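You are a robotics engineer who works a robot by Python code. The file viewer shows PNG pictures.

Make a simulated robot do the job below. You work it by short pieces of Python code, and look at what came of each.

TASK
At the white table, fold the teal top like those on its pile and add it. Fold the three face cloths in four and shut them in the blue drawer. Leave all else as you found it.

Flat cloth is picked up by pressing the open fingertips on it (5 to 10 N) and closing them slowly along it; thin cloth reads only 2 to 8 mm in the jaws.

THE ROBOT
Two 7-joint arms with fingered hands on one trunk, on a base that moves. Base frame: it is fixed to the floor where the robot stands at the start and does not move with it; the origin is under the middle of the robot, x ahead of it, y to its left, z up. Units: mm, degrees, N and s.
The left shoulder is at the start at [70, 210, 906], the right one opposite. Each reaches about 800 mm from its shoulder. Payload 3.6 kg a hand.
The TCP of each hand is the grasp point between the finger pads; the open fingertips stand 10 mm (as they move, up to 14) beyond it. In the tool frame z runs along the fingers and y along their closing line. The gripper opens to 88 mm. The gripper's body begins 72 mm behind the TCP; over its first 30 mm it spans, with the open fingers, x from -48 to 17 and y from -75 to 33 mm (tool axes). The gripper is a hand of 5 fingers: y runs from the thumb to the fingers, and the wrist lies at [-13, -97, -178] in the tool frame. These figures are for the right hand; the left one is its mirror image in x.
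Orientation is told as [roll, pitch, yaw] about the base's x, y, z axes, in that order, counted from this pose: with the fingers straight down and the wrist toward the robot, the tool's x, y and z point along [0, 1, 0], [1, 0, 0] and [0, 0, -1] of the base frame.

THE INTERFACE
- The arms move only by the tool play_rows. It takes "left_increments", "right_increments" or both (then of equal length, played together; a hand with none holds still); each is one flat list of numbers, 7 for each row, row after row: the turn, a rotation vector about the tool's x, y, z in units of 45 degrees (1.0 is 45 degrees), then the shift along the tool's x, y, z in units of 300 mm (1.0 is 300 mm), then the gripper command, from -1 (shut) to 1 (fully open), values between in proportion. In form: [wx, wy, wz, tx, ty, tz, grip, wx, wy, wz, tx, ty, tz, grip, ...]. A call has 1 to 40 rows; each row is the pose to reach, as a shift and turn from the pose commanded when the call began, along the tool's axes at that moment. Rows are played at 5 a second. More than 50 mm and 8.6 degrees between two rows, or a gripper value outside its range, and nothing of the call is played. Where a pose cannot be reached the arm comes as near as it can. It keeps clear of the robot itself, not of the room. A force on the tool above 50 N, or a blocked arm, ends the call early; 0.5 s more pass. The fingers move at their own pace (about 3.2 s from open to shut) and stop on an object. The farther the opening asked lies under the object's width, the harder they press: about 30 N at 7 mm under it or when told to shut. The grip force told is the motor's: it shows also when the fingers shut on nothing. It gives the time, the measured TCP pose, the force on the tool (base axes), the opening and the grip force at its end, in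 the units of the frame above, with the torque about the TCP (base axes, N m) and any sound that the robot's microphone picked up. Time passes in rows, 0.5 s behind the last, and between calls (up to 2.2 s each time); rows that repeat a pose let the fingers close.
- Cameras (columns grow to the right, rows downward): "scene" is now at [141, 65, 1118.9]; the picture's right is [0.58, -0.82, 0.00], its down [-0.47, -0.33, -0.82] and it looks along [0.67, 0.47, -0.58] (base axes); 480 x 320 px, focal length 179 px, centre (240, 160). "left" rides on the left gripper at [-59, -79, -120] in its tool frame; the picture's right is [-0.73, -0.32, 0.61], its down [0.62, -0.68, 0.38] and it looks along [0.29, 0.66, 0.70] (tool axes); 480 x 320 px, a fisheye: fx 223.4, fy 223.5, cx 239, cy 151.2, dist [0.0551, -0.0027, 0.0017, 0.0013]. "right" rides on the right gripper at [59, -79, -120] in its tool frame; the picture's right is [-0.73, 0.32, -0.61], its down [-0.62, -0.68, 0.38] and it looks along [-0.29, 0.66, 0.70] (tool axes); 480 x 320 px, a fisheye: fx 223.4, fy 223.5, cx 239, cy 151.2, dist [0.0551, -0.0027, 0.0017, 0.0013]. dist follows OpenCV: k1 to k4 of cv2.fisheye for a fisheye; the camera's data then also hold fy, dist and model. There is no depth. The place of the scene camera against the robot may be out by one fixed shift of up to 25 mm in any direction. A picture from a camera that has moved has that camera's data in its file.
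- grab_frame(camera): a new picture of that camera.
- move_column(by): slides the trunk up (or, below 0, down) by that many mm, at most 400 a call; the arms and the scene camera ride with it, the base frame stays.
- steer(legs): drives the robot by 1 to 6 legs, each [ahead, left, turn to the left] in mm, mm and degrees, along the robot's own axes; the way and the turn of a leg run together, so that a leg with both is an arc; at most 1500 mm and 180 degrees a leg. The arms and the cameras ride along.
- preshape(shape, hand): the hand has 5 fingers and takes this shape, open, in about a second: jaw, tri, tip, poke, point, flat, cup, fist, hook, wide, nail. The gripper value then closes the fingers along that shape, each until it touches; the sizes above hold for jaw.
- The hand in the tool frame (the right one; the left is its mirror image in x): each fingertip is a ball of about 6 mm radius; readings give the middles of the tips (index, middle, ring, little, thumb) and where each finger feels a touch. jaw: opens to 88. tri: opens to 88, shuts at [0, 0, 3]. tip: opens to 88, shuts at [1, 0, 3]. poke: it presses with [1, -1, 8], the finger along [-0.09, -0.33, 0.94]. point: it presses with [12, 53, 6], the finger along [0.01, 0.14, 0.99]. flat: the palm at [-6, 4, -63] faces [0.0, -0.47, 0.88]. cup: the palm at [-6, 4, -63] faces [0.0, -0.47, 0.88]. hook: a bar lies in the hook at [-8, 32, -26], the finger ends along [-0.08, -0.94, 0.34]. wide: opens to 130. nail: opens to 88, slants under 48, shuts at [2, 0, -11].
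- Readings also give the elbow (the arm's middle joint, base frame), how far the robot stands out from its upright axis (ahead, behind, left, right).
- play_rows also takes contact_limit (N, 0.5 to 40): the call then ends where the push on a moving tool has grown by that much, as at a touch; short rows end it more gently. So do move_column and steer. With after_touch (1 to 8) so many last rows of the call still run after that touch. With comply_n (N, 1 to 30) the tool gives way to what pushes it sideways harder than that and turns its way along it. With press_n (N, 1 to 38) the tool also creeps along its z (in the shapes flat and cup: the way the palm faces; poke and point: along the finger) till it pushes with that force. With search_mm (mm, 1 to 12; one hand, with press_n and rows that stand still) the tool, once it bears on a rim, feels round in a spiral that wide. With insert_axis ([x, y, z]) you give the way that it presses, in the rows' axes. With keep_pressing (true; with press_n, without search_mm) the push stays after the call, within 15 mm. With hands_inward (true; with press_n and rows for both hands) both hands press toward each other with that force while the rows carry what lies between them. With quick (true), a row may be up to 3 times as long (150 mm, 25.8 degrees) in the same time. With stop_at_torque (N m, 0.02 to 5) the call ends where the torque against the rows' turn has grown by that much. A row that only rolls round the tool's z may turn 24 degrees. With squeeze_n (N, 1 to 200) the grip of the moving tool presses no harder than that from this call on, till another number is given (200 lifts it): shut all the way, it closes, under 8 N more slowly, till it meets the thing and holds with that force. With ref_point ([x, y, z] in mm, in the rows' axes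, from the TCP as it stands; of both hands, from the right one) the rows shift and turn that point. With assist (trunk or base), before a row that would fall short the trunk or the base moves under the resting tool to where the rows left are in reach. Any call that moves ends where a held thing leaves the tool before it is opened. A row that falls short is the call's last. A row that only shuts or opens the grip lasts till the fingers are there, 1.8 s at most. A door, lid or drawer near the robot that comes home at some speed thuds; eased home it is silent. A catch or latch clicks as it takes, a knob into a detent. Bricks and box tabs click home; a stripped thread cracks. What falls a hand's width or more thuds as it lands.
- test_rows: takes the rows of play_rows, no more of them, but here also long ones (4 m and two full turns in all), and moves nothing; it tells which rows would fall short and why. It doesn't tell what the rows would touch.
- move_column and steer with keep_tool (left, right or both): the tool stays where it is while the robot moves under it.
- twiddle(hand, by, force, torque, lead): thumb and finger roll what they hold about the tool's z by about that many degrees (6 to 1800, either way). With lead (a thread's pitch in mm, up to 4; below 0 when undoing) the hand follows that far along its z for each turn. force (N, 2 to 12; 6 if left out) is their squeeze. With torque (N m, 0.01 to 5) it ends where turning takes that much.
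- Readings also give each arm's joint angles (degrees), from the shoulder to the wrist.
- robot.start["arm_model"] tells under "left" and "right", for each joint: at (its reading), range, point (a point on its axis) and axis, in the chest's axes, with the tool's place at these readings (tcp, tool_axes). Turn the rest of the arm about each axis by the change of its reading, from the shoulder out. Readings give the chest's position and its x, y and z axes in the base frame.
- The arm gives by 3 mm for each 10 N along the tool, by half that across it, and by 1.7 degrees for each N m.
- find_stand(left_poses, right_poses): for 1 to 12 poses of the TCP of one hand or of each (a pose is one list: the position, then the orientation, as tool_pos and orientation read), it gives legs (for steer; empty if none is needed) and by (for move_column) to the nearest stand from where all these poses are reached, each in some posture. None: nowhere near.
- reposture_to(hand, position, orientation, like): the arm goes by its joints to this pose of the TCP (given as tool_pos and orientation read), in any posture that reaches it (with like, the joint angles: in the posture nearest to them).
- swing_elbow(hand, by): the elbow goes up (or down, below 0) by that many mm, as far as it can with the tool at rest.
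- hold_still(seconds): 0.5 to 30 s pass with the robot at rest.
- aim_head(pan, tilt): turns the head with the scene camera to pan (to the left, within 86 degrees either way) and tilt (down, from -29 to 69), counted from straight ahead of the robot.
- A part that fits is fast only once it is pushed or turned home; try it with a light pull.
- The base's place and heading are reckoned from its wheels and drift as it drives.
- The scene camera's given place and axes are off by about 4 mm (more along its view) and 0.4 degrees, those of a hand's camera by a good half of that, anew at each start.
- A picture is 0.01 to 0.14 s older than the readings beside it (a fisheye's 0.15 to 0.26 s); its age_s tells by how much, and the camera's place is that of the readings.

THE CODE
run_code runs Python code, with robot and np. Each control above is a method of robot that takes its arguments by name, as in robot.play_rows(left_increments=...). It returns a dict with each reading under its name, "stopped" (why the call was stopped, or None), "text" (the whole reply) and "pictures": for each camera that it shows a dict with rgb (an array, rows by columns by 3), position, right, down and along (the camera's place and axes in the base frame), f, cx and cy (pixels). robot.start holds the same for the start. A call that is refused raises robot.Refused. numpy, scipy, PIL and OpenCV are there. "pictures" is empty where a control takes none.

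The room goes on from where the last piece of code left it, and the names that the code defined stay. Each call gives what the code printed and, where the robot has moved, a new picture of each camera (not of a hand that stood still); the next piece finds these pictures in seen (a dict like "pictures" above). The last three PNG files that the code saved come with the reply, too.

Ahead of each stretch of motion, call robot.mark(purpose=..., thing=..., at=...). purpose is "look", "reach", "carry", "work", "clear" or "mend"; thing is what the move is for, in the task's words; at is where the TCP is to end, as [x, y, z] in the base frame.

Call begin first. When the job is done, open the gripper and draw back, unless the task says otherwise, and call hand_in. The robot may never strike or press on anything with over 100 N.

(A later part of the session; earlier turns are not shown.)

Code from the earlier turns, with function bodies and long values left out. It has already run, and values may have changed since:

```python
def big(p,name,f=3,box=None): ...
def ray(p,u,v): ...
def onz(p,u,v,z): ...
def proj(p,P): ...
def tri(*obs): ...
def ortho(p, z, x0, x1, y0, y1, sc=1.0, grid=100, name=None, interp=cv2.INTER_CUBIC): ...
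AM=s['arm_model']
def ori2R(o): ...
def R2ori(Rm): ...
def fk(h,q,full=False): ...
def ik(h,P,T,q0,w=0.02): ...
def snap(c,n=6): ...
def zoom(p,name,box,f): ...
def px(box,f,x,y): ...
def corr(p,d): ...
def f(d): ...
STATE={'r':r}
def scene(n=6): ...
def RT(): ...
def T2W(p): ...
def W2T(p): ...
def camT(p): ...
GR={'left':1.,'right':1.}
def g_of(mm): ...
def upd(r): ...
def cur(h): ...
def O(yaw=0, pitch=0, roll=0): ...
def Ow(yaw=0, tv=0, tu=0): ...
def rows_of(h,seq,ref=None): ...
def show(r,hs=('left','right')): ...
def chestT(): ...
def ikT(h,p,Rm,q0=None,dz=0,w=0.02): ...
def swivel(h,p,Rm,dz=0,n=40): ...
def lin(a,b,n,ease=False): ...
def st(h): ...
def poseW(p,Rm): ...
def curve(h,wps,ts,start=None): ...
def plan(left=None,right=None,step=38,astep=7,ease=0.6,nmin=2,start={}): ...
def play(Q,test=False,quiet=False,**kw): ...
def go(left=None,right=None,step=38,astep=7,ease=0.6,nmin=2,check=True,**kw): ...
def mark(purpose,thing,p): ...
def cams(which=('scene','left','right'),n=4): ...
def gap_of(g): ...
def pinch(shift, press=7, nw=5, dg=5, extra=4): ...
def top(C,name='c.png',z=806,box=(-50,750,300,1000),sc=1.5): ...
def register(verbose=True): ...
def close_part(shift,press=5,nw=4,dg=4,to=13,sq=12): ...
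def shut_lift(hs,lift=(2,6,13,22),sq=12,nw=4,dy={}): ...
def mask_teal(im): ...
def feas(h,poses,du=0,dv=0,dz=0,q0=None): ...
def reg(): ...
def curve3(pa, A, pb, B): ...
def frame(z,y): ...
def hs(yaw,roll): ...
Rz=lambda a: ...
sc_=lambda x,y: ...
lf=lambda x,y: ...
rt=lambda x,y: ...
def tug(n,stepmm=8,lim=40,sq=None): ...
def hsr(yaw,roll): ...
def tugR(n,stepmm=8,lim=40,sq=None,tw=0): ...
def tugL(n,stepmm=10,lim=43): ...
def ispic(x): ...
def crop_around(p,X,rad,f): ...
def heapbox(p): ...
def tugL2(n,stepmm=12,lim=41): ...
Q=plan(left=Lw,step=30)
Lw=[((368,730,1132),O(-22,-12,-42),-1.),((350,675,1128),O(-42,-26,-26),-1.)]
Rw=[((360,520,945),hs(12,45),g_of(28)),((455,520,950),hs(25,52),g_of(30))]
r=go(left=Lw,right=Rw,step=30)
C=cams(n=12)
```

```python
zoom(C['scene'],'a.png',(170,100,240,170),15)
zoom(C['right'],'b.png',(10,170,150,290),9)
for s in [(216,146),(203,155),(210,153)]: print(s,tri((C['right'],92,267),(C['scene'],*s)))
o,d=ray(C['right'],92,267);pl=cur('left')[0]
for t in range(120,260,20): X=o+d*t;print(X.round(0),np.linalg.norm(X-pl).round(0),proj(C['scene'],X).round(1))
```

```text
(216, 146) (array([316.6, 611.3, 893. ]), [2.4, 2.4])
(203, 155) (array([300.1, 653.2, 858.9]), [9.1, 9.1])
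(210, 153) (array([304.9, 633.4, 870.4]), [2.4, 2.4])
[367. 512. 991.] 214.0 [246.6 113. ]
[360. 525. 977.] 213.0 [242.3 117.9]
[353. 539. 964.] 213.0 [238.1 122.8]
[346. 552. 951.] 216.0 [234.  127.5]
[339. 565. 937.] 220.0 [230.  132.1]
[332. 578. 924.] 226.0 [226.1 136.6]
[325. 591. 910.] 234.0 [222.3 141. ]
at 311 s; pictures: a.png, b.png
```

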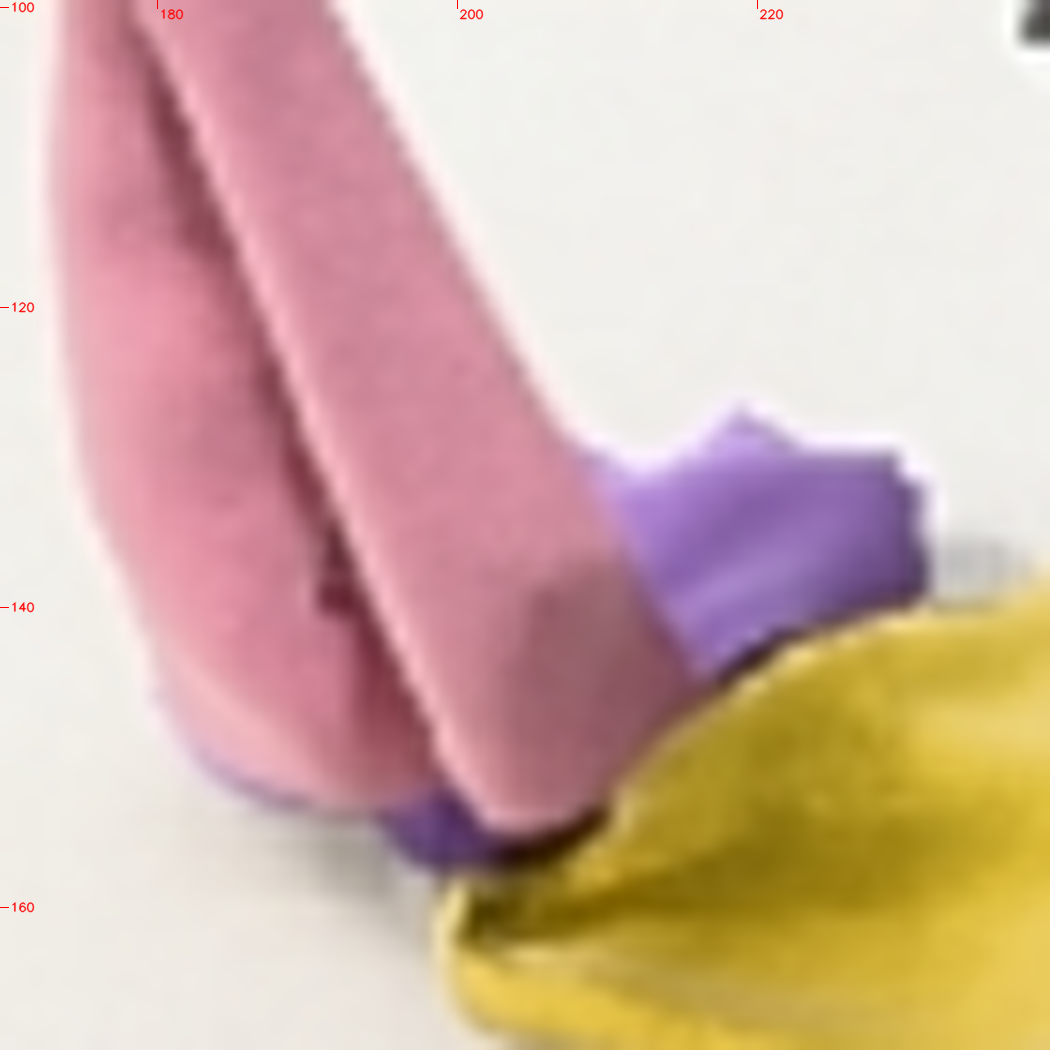

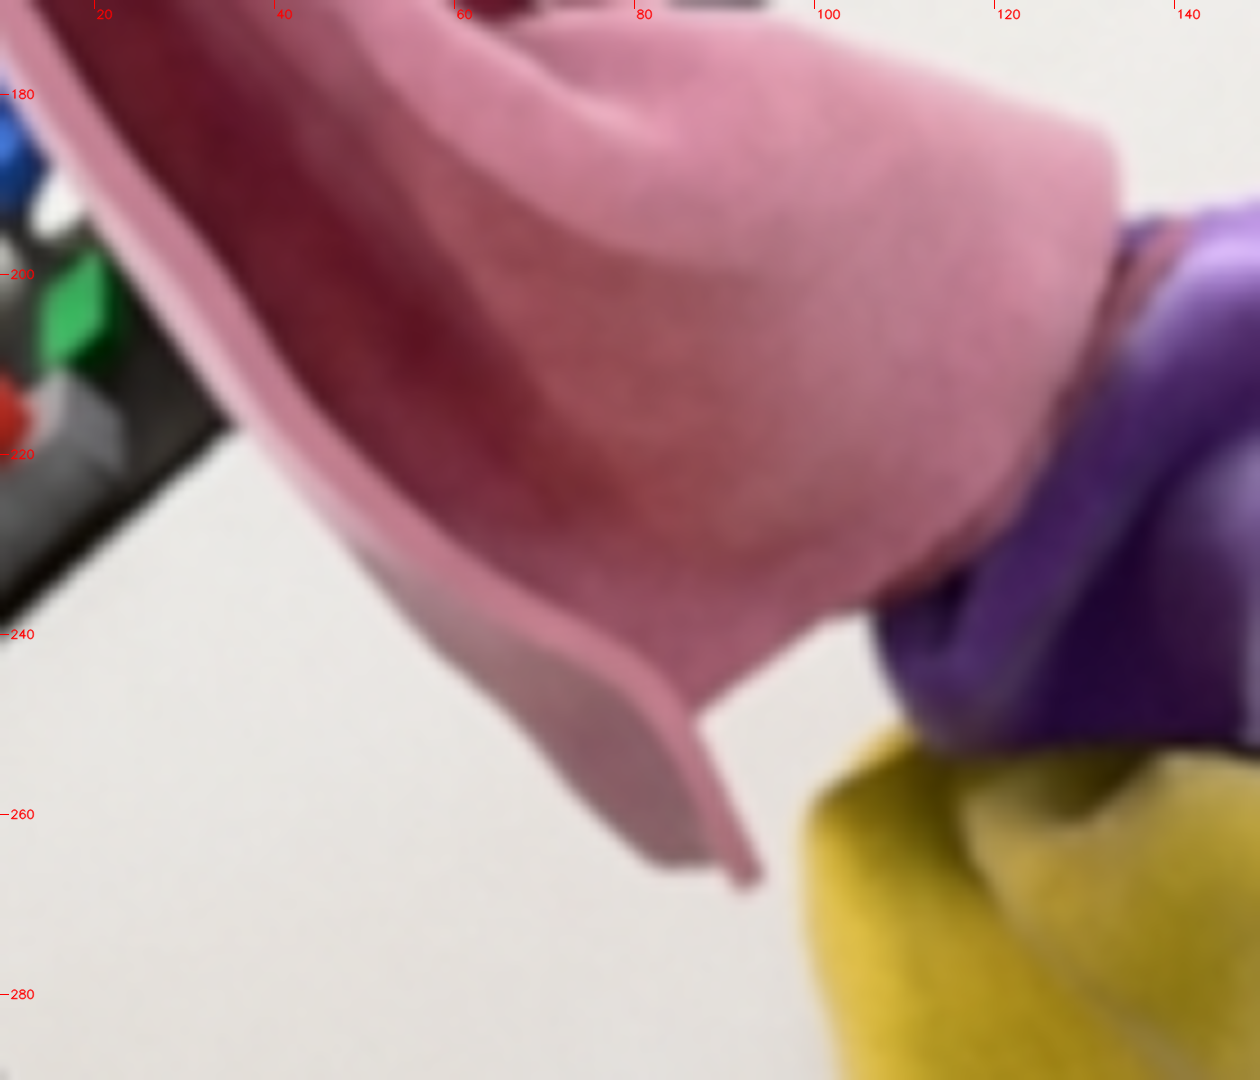

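```python
for x in curve3(C['right'],[(92,267),(86,253),(80,245),(60,236),(45,220),(30,200)],C['scene'],[(217,147),(214,142),(211,136),(205,127),(198,113)]): print(x)
print(tri((C['right'],81,265),(C['scene'],203,155)),tri((C['right'],85,266),(C['scene'],209,153)))
for x in curve3(C['right'],[(100,238),(118,228),(129,210),(133,187)],C['scene'],[(200,150),(206,145),(208,135),(204,127)]): print('wrap',x)
```

```text
(array([315.4, 609.8, 891.6]), 0.1)
(array([321.8, 616.9, 905.1]), 0.2)
(array([324. , 620.4, 915.7]), 0.0)
(array([318. , 622.5, 938.5]), 0.1)
(array([318.5, 628.8, 958.6]), 0.1)
(array([320.3, 636.6, 980. ]), 0.1)
(array([292.6, 652.5, 871.4]), [6.6, 6.6]) (array([300. , 635.5, 877. ]), [2.3, 2.3])
wrap (array([333.4, 651.7, 878.4]), 0.4)
wrap (array([358.5, 650.2, 873. ]), 0.1)
wrap (array([384.2, 649.2, 884.6]), 0.1)
wrap (array([404.9, 661.1, 897.4]), 1.4)
at 311 s; pictures: none, as the robot has not moved
```

```python
Rg=hs(15,62)
mark('reach','pink face cloth (second corner)',(313,628,897))
r=go(right=[((365,545,935),hs(18,58),g_of(30)),((324,588,914),Rg,g_of(30)),((313,628,897),Rg,g_of(26))],step=30)
C=cams(('right',),n=4);zoom(C['right'],'a.png',(140,100,320,280),5)
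print(r['right_fingertips'])
```

```text
TEST 7 ['every row is in reach']
r [311.4 627.2 897.3] [62.   0.2 15.2] F [ 1.5 -0.3 -1.9] gap 27.2 0.1 q [68, 31, -100, 94, 28, -4, 114]
t 313.1 chest z 1184.2 right joints allow a turn about the tool's z of: [130.0, -90.0]
[[4.5, 19.3, 2.8], [-9.0, 19.0, 3.2], [-22.8, 19.2, 0.2], [-36.0, 20.4, -10.1], [0.6, -20.4, 2.1]]
at 314 s; pictures: scene, right, a.png
```

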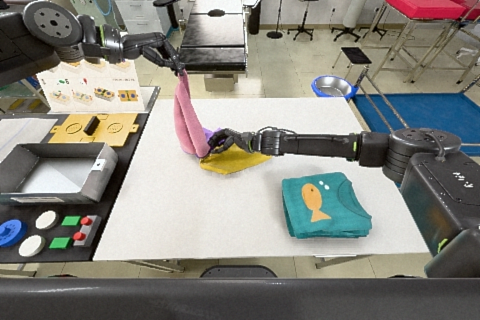

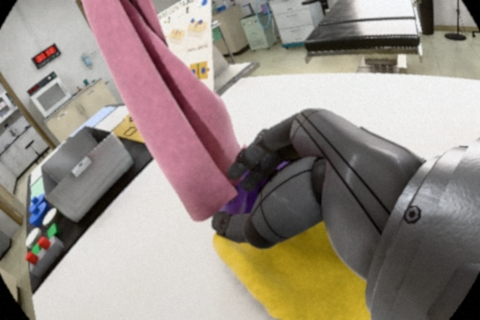

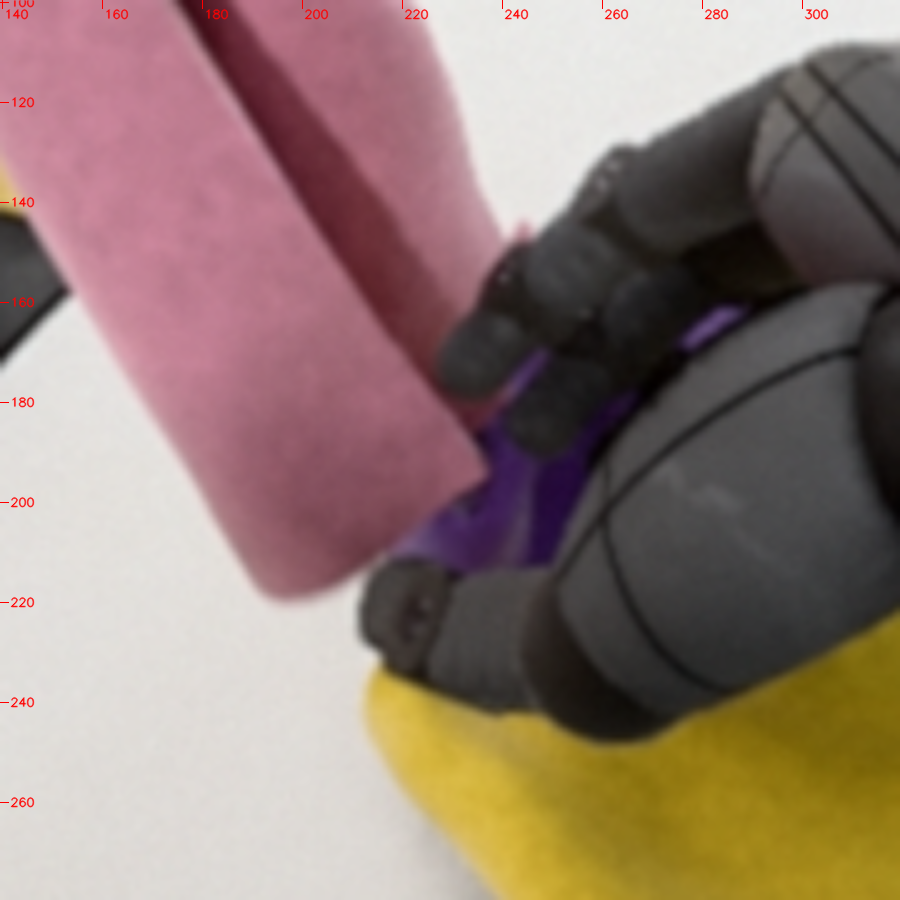

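```python
C=cams(n=12)
zoom(C['scene'],'a.png',(180,115,250,175),15)
p,Rm=cur('right')
print('TCP px',proj(C['right'],p),proj(C['scene'],p))
for X in [(315.4,609.8,891.6),(321.8,616.9,905.1),(302,635,876)]: print(proj(C['right'],np.array(X)),proj(C['scene'],np.array(X)))
o,d=ray(C['right'],237,193)
for t in range(130,200,10): X=o+d*t;print(X.round(0),(Rm.T@(X-p)).round(0),proj(C['scene'],X).round(1))
```

```text
TCP px [230.1 194.3] [211.5 147.1]
[255.9 201.5] [217.1 147.2]
[245.9 179.3] [214.6 143.1]
[226.4 217.7] [209.8 153.3]
[305. 608. 914.] [  7. -11. -23.] [216.7 145.1]
[309. 614. 907.] [  3.  -6. -15.] [215.1 145.7]
[313. 620. 900.] [-1. -1. -8.] [213.6 146.2]
[316. 626. 893.] [-5.  4. -0.] [212.1 146.8]
[320. 632. 886.] [-8. 10.  8.] [210.6 147.3]
[324. 638. 879.] [-12.  15.  15.] [209.2 147.8]
[327. 644. 872.] [-16.  20.  23.] [207.8 148.2]
at 314 s; pictures: a.png
```

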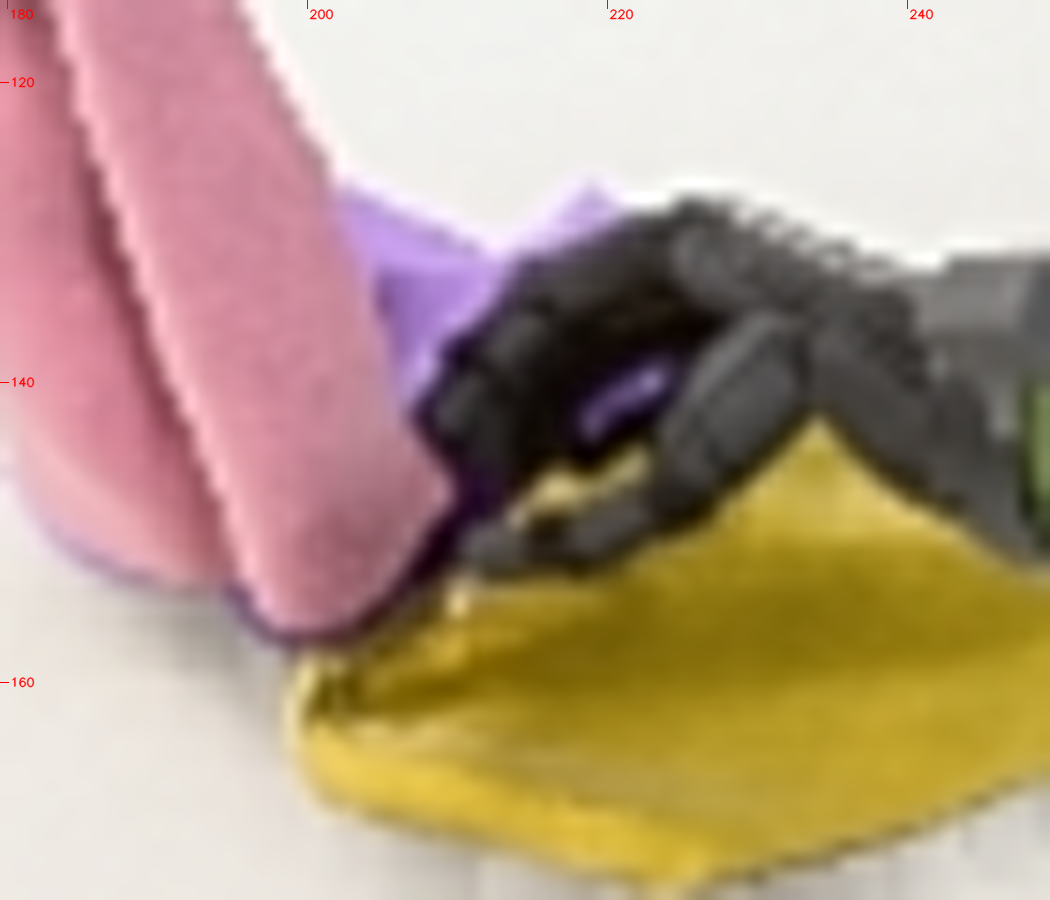

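```python
r=go(right=[((324,618,900),Rg,g_of(36)),((326,632,894),Rg,g_of(36))],step=10,nmin=4)
C=cams(n=10)
zoom(C['scene'],'a.png',(180,115,250,175),15);zoom(C['right'],'b.png',(140,100,320,280),5)
p,Rm=cur('right');print('TCP px',proj(C['right'],p),proj(C['scene'],p))
```

```text
TEST 4 ['every row is in reach']
r [326.1 632.5 894.4] [62.3 -0.2 15. ] F [ 1.1 -0.6 -1.7] gap 35.8 0.0 q [69, 28, -101, 90, 29, -2, 114]
t 315.1 chest z 1184.2 right joints allow a turn about the tool's z of: [40.0, -80.0]
TCP px [230.3 193.7] [210.4 144.3]
at 315 s; pictures: scene, right, a.png, b.png
```

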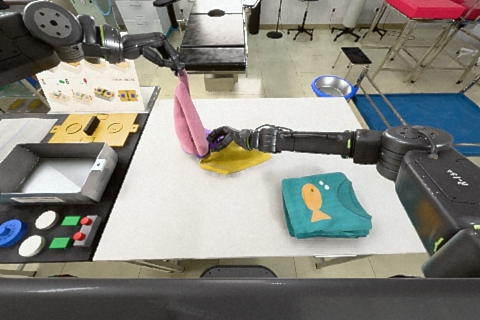

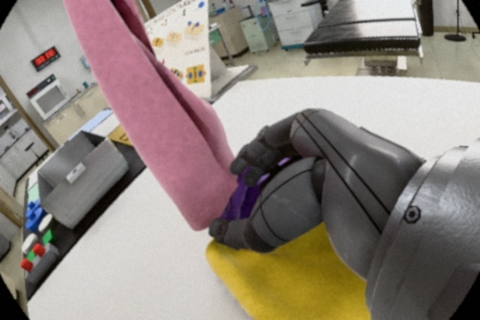

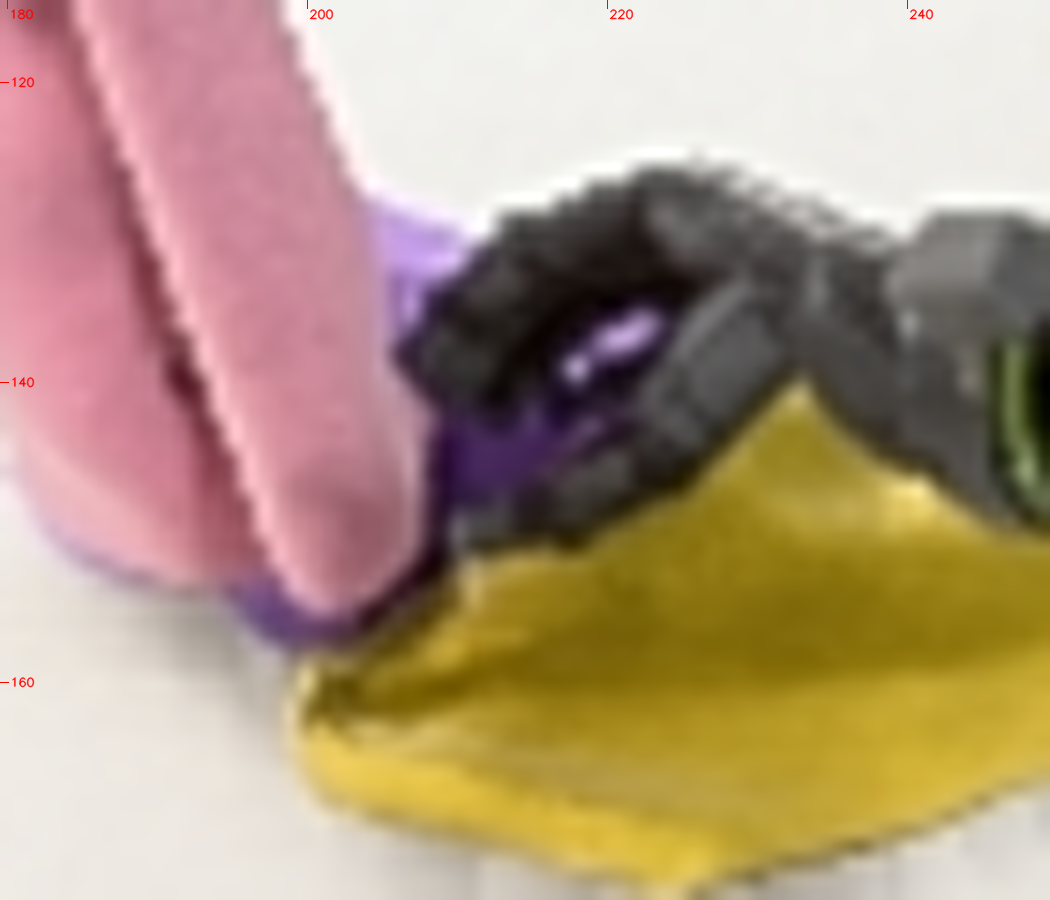

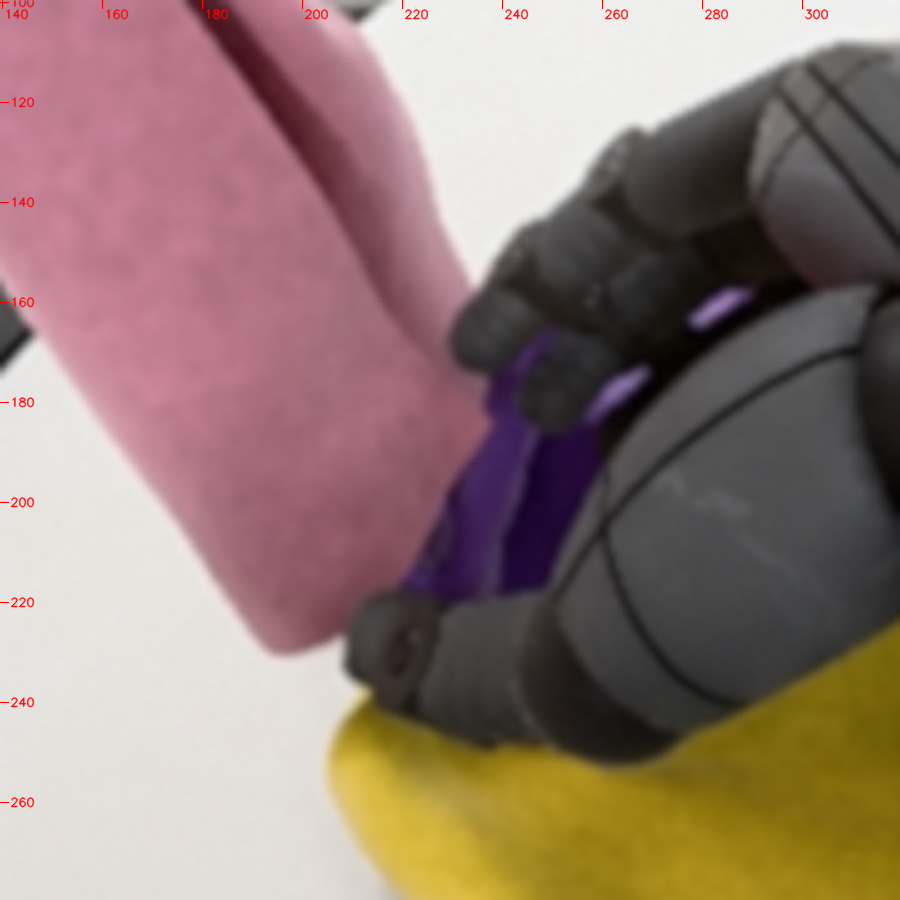

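```python
mark('mend','pink face cloth (second corner)',(330,585,915))
r=go(right=[((318,610,902),Rg,g_of(40)),((326,580,918),Rg,g_of(42))],step=18,nmin=3)
C=cams(n=10)
zoom(C['scene'],'a.png',(180,110,250,170),15);zoom(C['right'],'b.png',(100,80,280,260),5)
p,Rm=cur('right');print('TCP px',proj(C['right'],p),proj(C['scene'],p))
```

```text
TEST 4 ['every row is in reach']
r [325.6 579.6 917.5] [61.8  0.  14.9] F [ 1.1  0.3 -2. ] gap 41.0 0.0 q [77, 37, -107, 96, 32, 2, 115]
t 316.4 chest z 1184.2 right joints allow a turn about the tool's z of: [40.0, -80.0]
TCP px [230.3 194. ] [225.7 139.6]
at 318 s; pictures: scene, right, a.png, b.png
```

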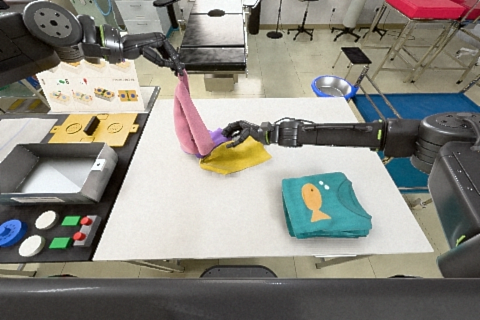

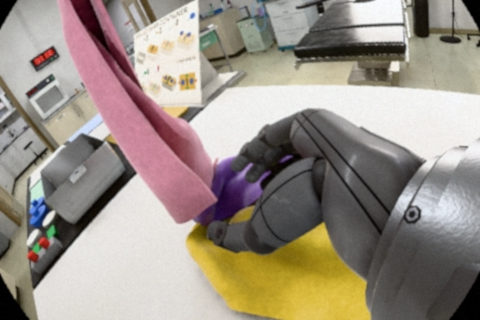

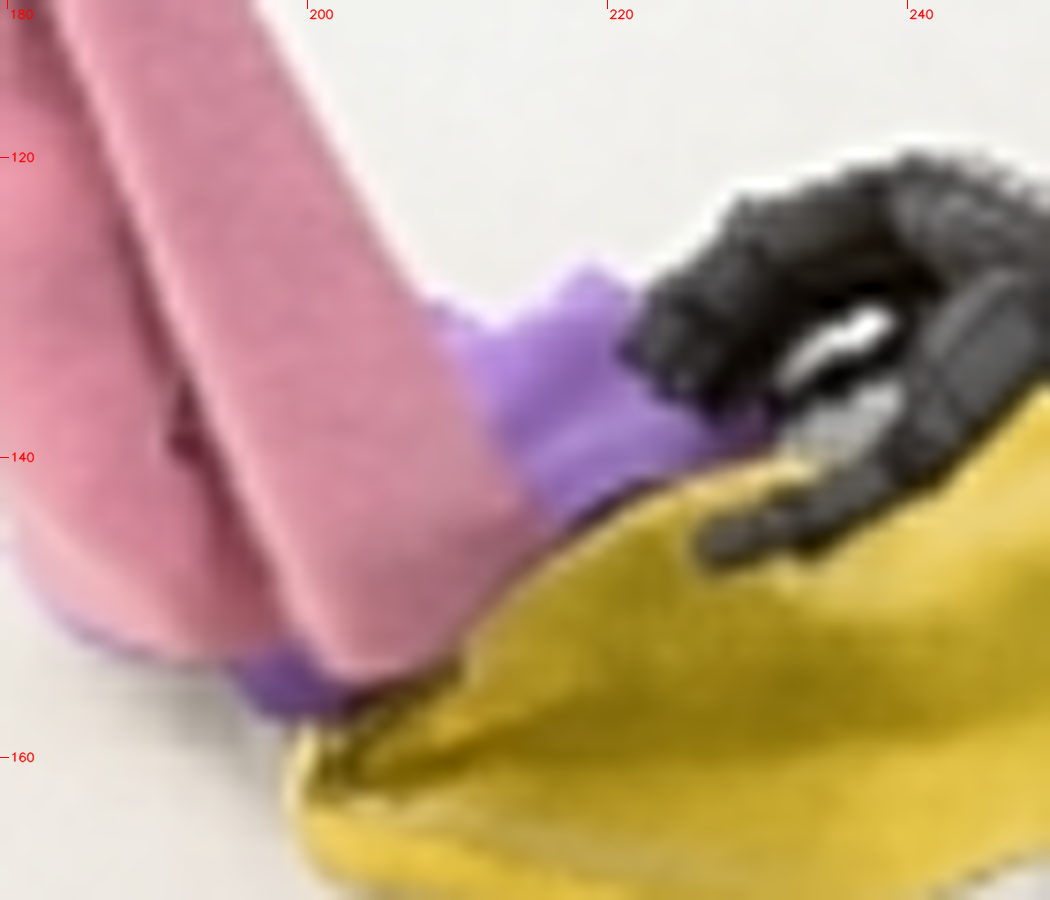

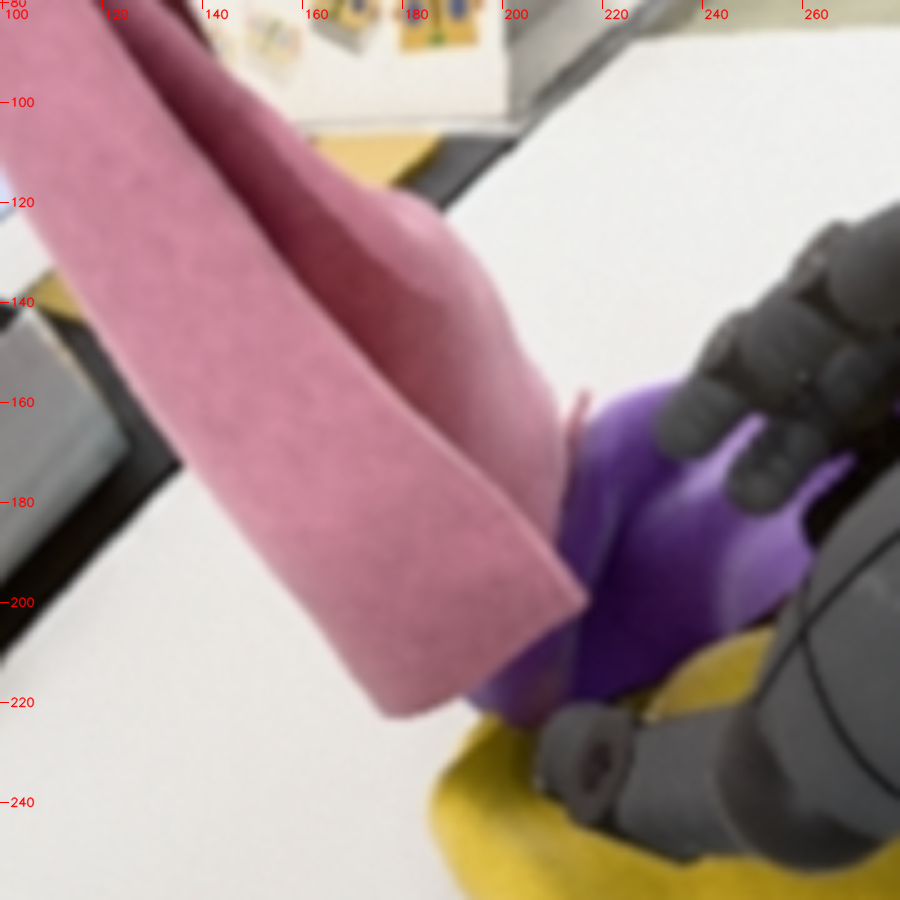

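```python
def tool(h,X):
    p,Rm=cur(h);return (Rm.T@(np.array(X,float)-p)).round(0)
X,e=tri((C['right'],216.5,199.5),(C['scene'],215.7,144.5));print('corner',X,e,tool('right',X))
for X,e in curve3(C['right'],[(207,188),(198,177),(180,160),(160,134)],C['scene'],[(216,145),(213.3,140),(210,132),(205,125),(198,112)]): print(X,e,tool('right',X))
for X,e in curve3(C['right'],[(205,208),(193,218),(179,223)],C['scene'],[(216,145),(211,151),(207,154),(203,155),(201,153)]): print('bottom',X,e,tool('right',X))
```

```text
corner [331.  615.6 887.3] [0.1, 0.1] [-11.  15.  44.]
[331.5 619.2 901.8] 0.0 [ 4. 16. 40.]
[331.5 621.9 915. ] 0.2 [16. 17. 36.]
[328.2 624.3 938.1] 0.1 [38. 14. 28.]
[329.3 631.  962.6] 0.1 [63. 17. 22.]
bottom [318.8 619.1 888.9] 0.1 [-6.  4. 49.]
bottom [307.7 631.4 880.7] 0.0 [-7. -4. 66.]
bottom [297.  643.  879.6] 0.0 [ -1. -11.  78.]
at 318 s; pictures: none, as the robot has not moved
```

```python
Rg=hs(36,52);zg=Rg[:,2];pg=np.array([320.5,630,900.])
print(feas('right',[(pg-45*zg,Rg),(pg,Rg)]))
mark('reach','pink face cloth (second corner)',pg)
r=go(right=[(pg-48*zg,Rg,g_of(42)),(pg-24*zg,Rg,g_of(42)),(pg,Rg,g_of(40))],step=14,astep=6)
C=cams(n=8)
zoom(C['scene'],'a.png',(180,110,250,170),15);zoom(C['right'],'b.png',(140,100,320,280),5)
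p,Rm=cur('right');print('TCP px',proj(C['right'],p),proj(C['scene'],p))
```

```text
[(0, 0, 76, 16), (0, 0, 78, 19)]
TEST 8 ['every row is in reach']
r [320.8 630.7 900.8] [52.2  0.1 35.9] F [ 1.5 -0.8 -1.6] gap 40.0 0.1 q [92, 16, -130, 79, 28, 23, 125]
t 319.8 chest z 1184.2 right joints allow a turn about the tool's z of: [30.0, -60.0]
TCP px [230.6 192.9] [210.6 144.3]
at 320 s; pictures: scene, right, a.png, b.png
```

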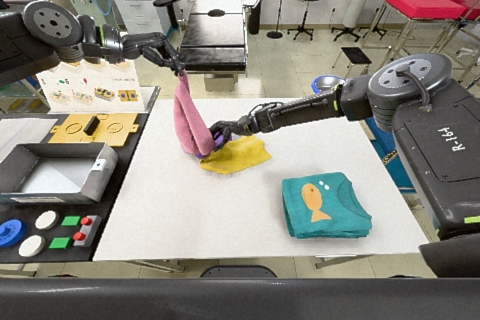

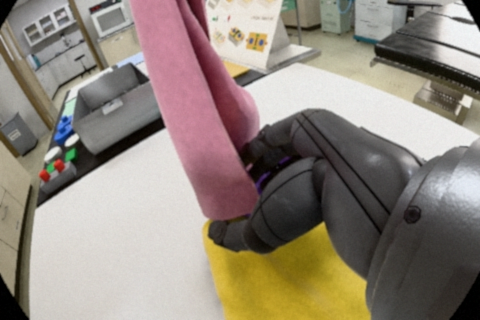

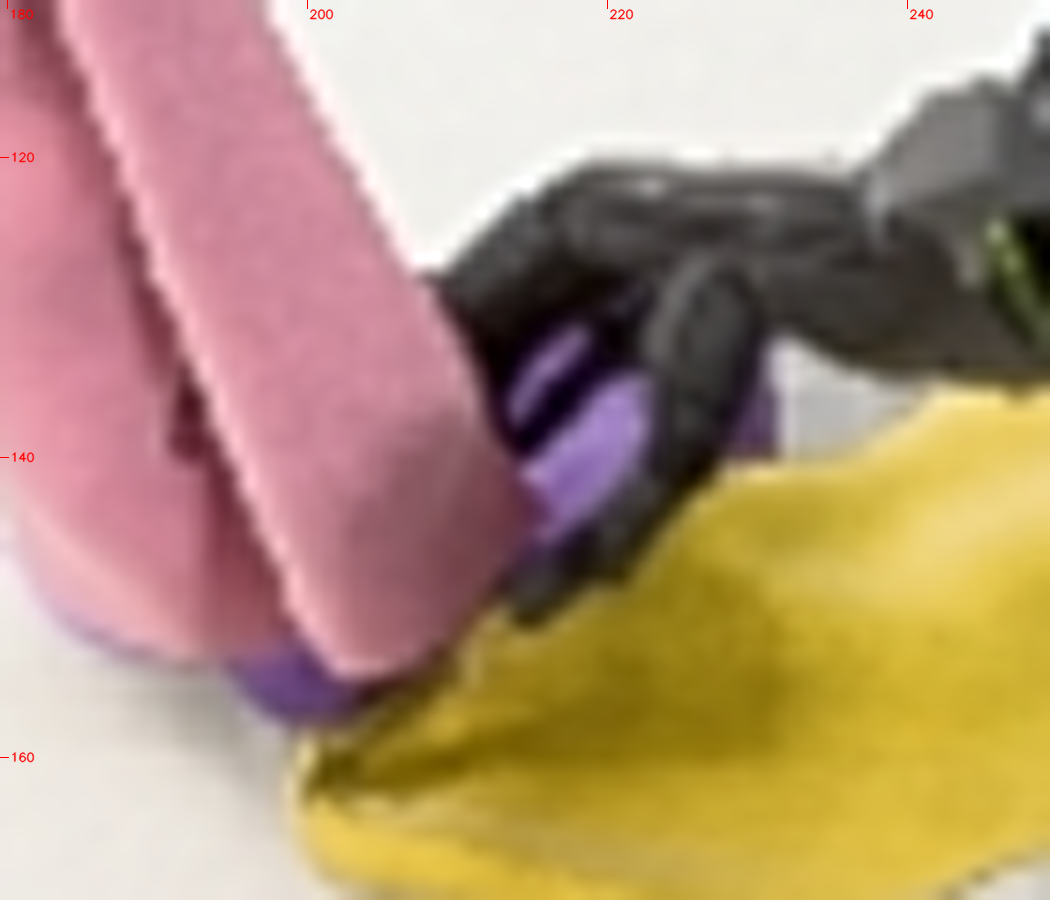

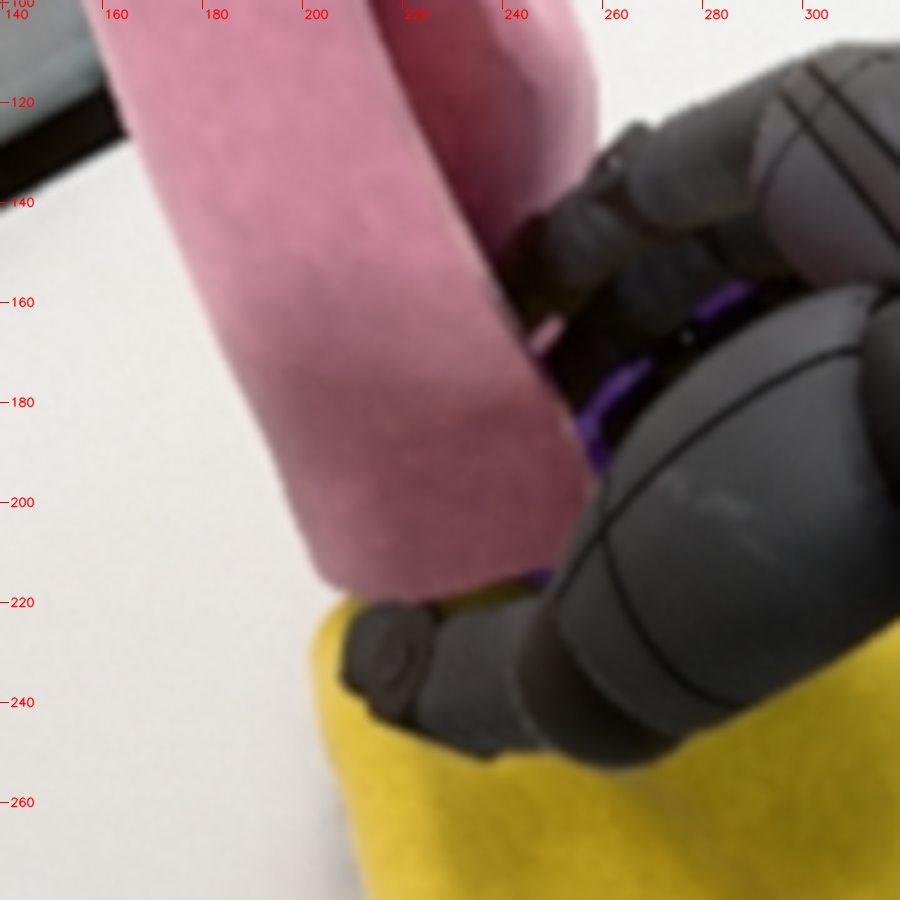

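```python
def shut(hs_,sq=12,n=2):
    kw={h+'_increments':[0,0,0,0,0,0,-1.]*n for h in hs_}
    for h in hs_: GR[h]=-1.
    r=upd(robot.play_rows(squeeze_n=sq,**kw))
    for h in hs_: print(h,r[h+'_finger_gap'],r[h+'_finger_force'],r[h+'_fingertips'])
    return r
r=shut(['right'],13,1)
Lw=[((348,690,1127),O(-34,-20,-30),-1.),((345,730,1122),O(-18,-12,-38),-1.),((340,755,1115),O(-5,-8,-42),-1.)]
Rw=[((315,590,930),hs(28,52),-1.),((322,530,1020),hs(14,48),-1.),((335,512,1110),O(5,-8,42),-1.)]
for a,b in zip(Lw,Rw): print(np.linalg.norm(np.array(a[0])-b[0]).round(0))
print(feas('left',[w[:2] for w in Lw]),feas('right',[w[:2] for w in Rw]))
mark('work','pink face cloth (spread it)',(335,512,1110))
r=go(left=Lw,right=Rw,step=28)
print(r['left_fingertips'],r['right_fingertips'])
C=cams(n=10)
zoom(C['scene'],'a.png',(120,30,340,200),6);zoom(C['right'],'b.png',(0,80,340,320),4);zoom(C['left'],'c.png',(140,80,480,320),4);0
```

```text
right 0.0 13.3 [[3.8, 2.3, 3.0], [-10.0, -1.6, 3.5], [-22.3, -2.2, 0.1], [-34.9, -0.7, -10.2], [-1.3, -8.1, 2.8]]
223.0
226.0
243.0
[(0, 0, 104, 32), (0, 0, 107, 36), (0, 0, 113, 30)] [(0, 0, 92, 19), (0, 0, 110, 13), (0, 0, 117, 10)]
TEST 10 ['every row is in reach']
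l [ 340.   752.4 1116.2] [-41.8  -8.2  -5.2] F [-4.9 -8.9  2.5] gap 0.0 30.1 q [119, 75, -116, 114, 105, -30, 41]
r [ 333.7  513.3 1109.4] [41.7 -8.2  5.1] F [ 1.2  7.6 -1.9] gap 0.0 13.2 q [134, 38, -137, 118, 38, -14, 134]
t 325.2 chest z 1185.6 left joints allow a turn about the tool's z of: [0.0, -110.0] | right joints allow a turn about the tool's z of: [130.0, -130.0]
[[-5.0, -1.5, 2.0], [7.7, -6.8, -2.4], [22.3, -0.7, -0.4], [35.3, -0.1, -9.5], [1.2, 14.2, -5.4]] [[3.8, 2.3, 3.0], [-9.9, 0.5, 3.5], [-22.3, -2.2, 0.1], [-34.9, -0.7, -10.2], [-0.7, -7.3, 3.7]]
at 328 s; pictures: scene, right, left, a.png, b.png, c.png
```

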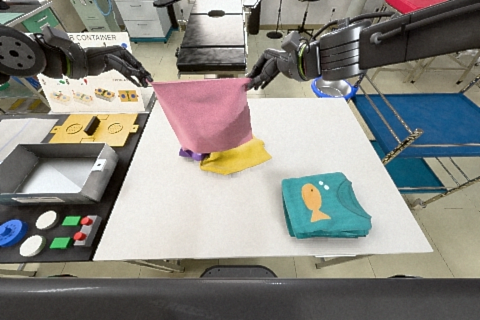

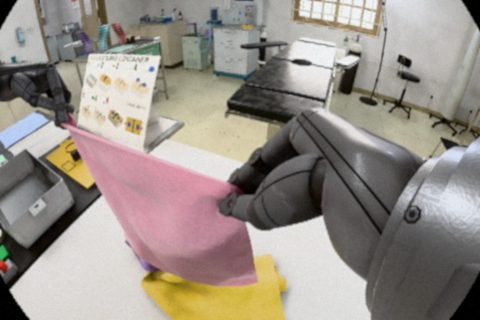

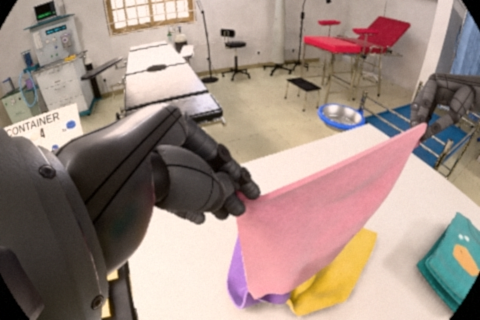

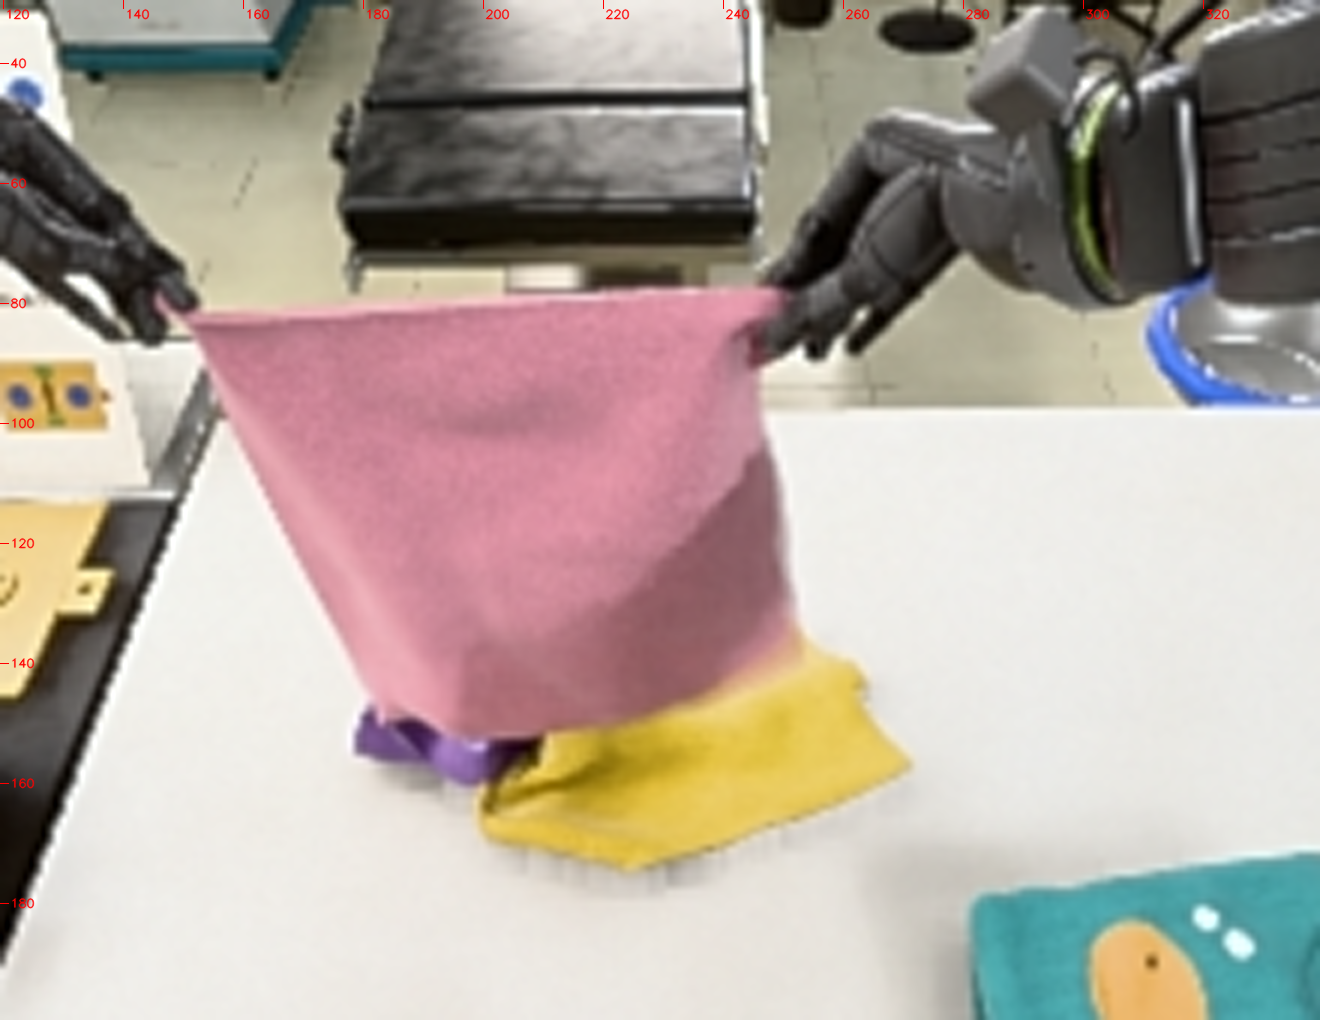

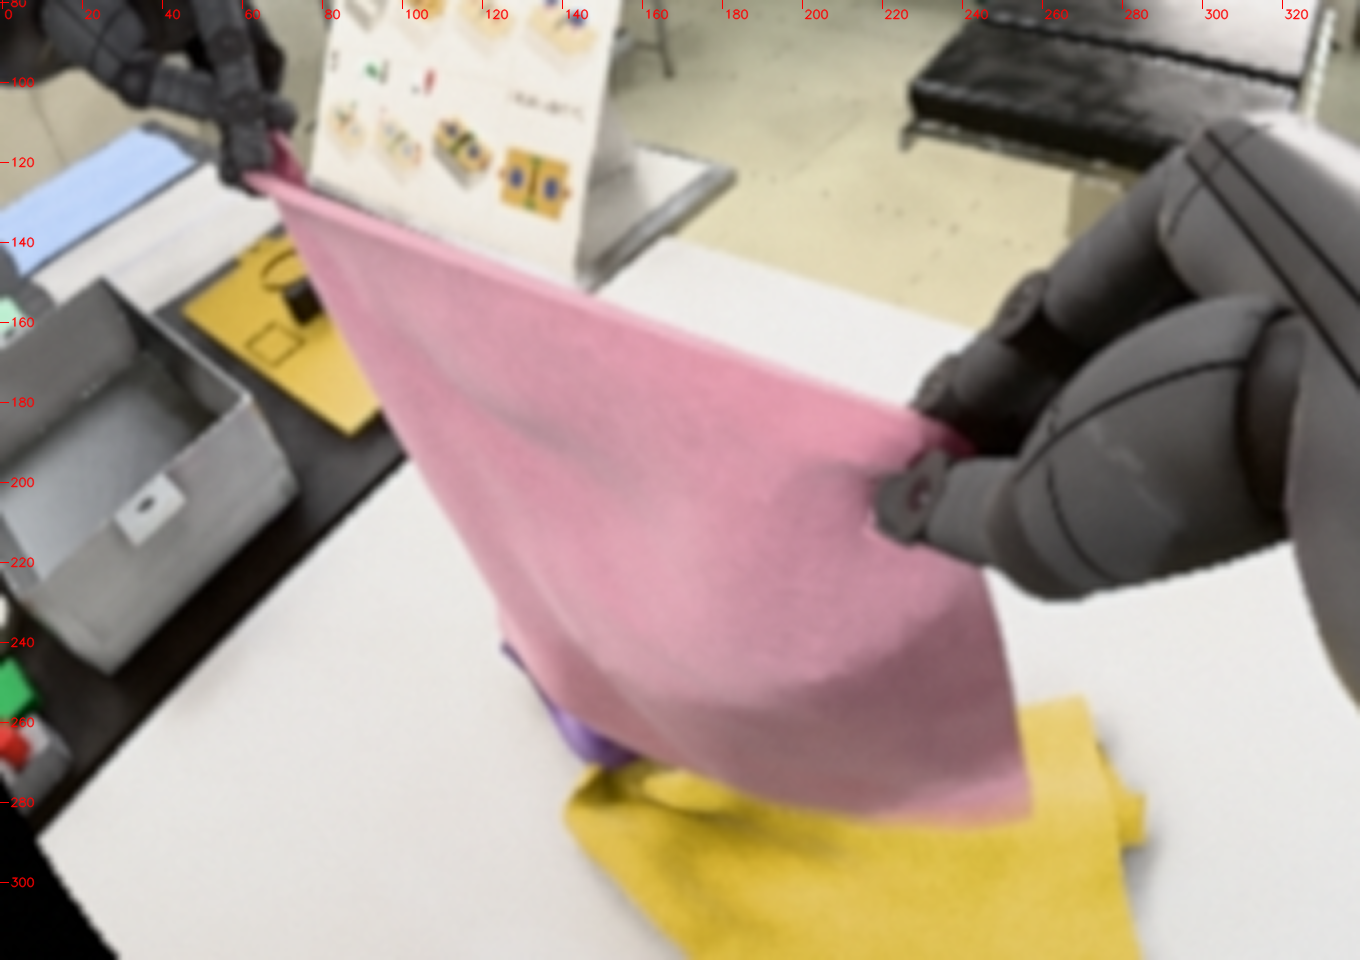

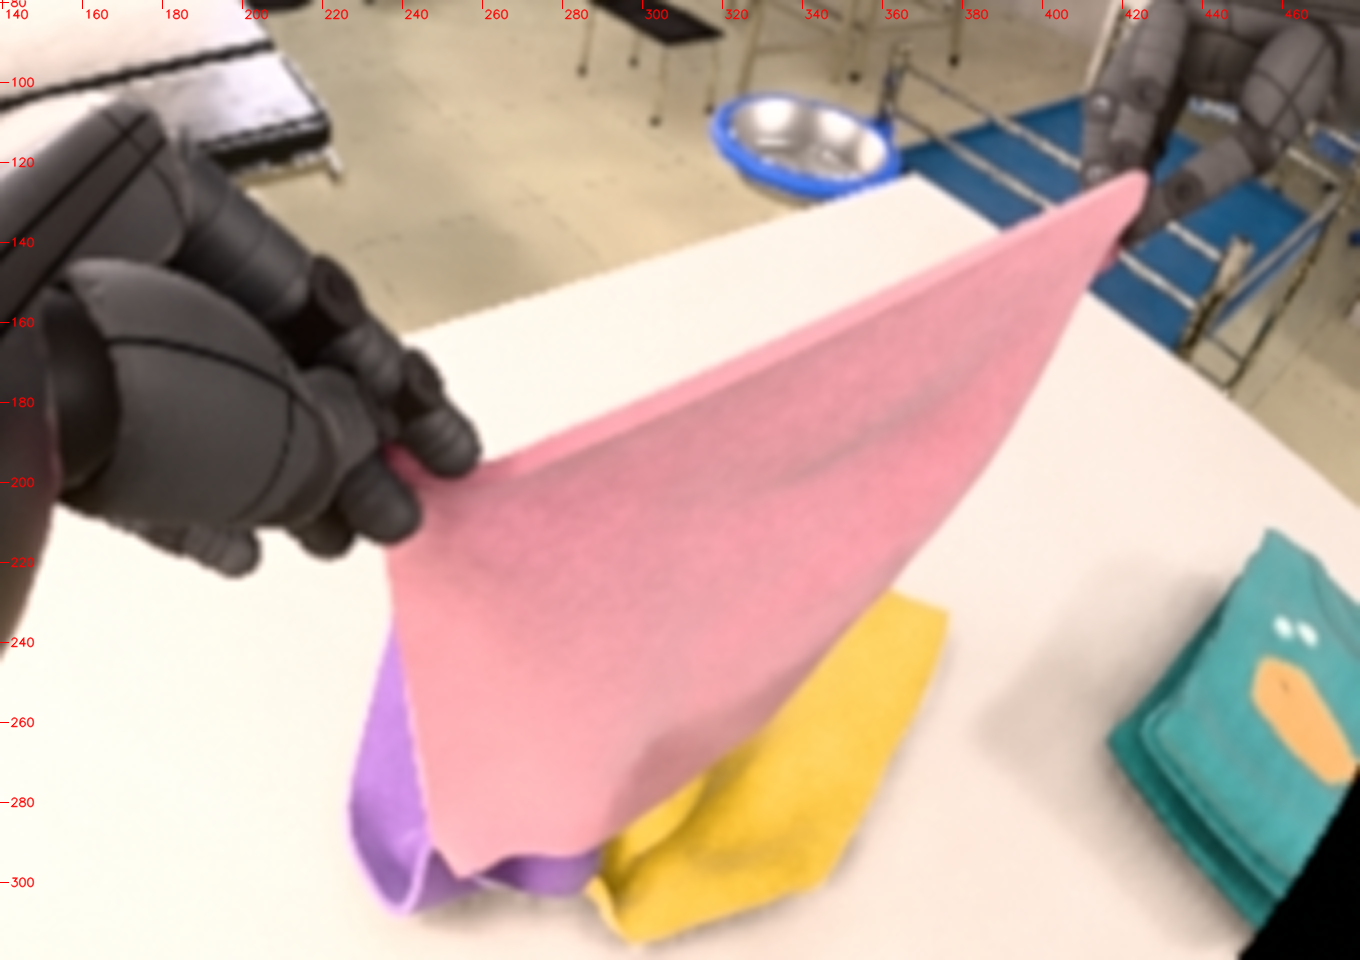

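```python
C=cams(n=24)
D_,e=tri((C['scene'],253.5,138),(C['right'],257,284));print('BR',D_,e)
A_,e=tri((C['scene'],183,150),(C['left'],255,298));print('BL',A_,e)
TR,e=tri((C['scene'],251.5,78),(C['left'],425,123));print('TR',TR,e)
print(np.linalg.norm(A_-D_),np.linalg.norm(TR-D_),np.linalg.norm(A_-cur('left')[0]),np.linalg.norm(TR-cur('left')[0]))
zoom(C['scene'],'a.png',(165,125,225,175),18);zoom(C['left'],'b.png',(215,230,315,320),12);zoom(C['right'],'c.png',(105,215,185,295),12);0
```

```text
BR [361.3 484.6 884.9] [0.2, 0.2]
BL [333.  735.5 857.8] [0.5, 0.5]
TR [ 332.5  506.8 1123.4] [1.7, 1.7]
253.94115460082477 241.25615018067427 259.04351401537764 245.7852506634473
at 328 s; pictures: a.png, b.png, c.png
```

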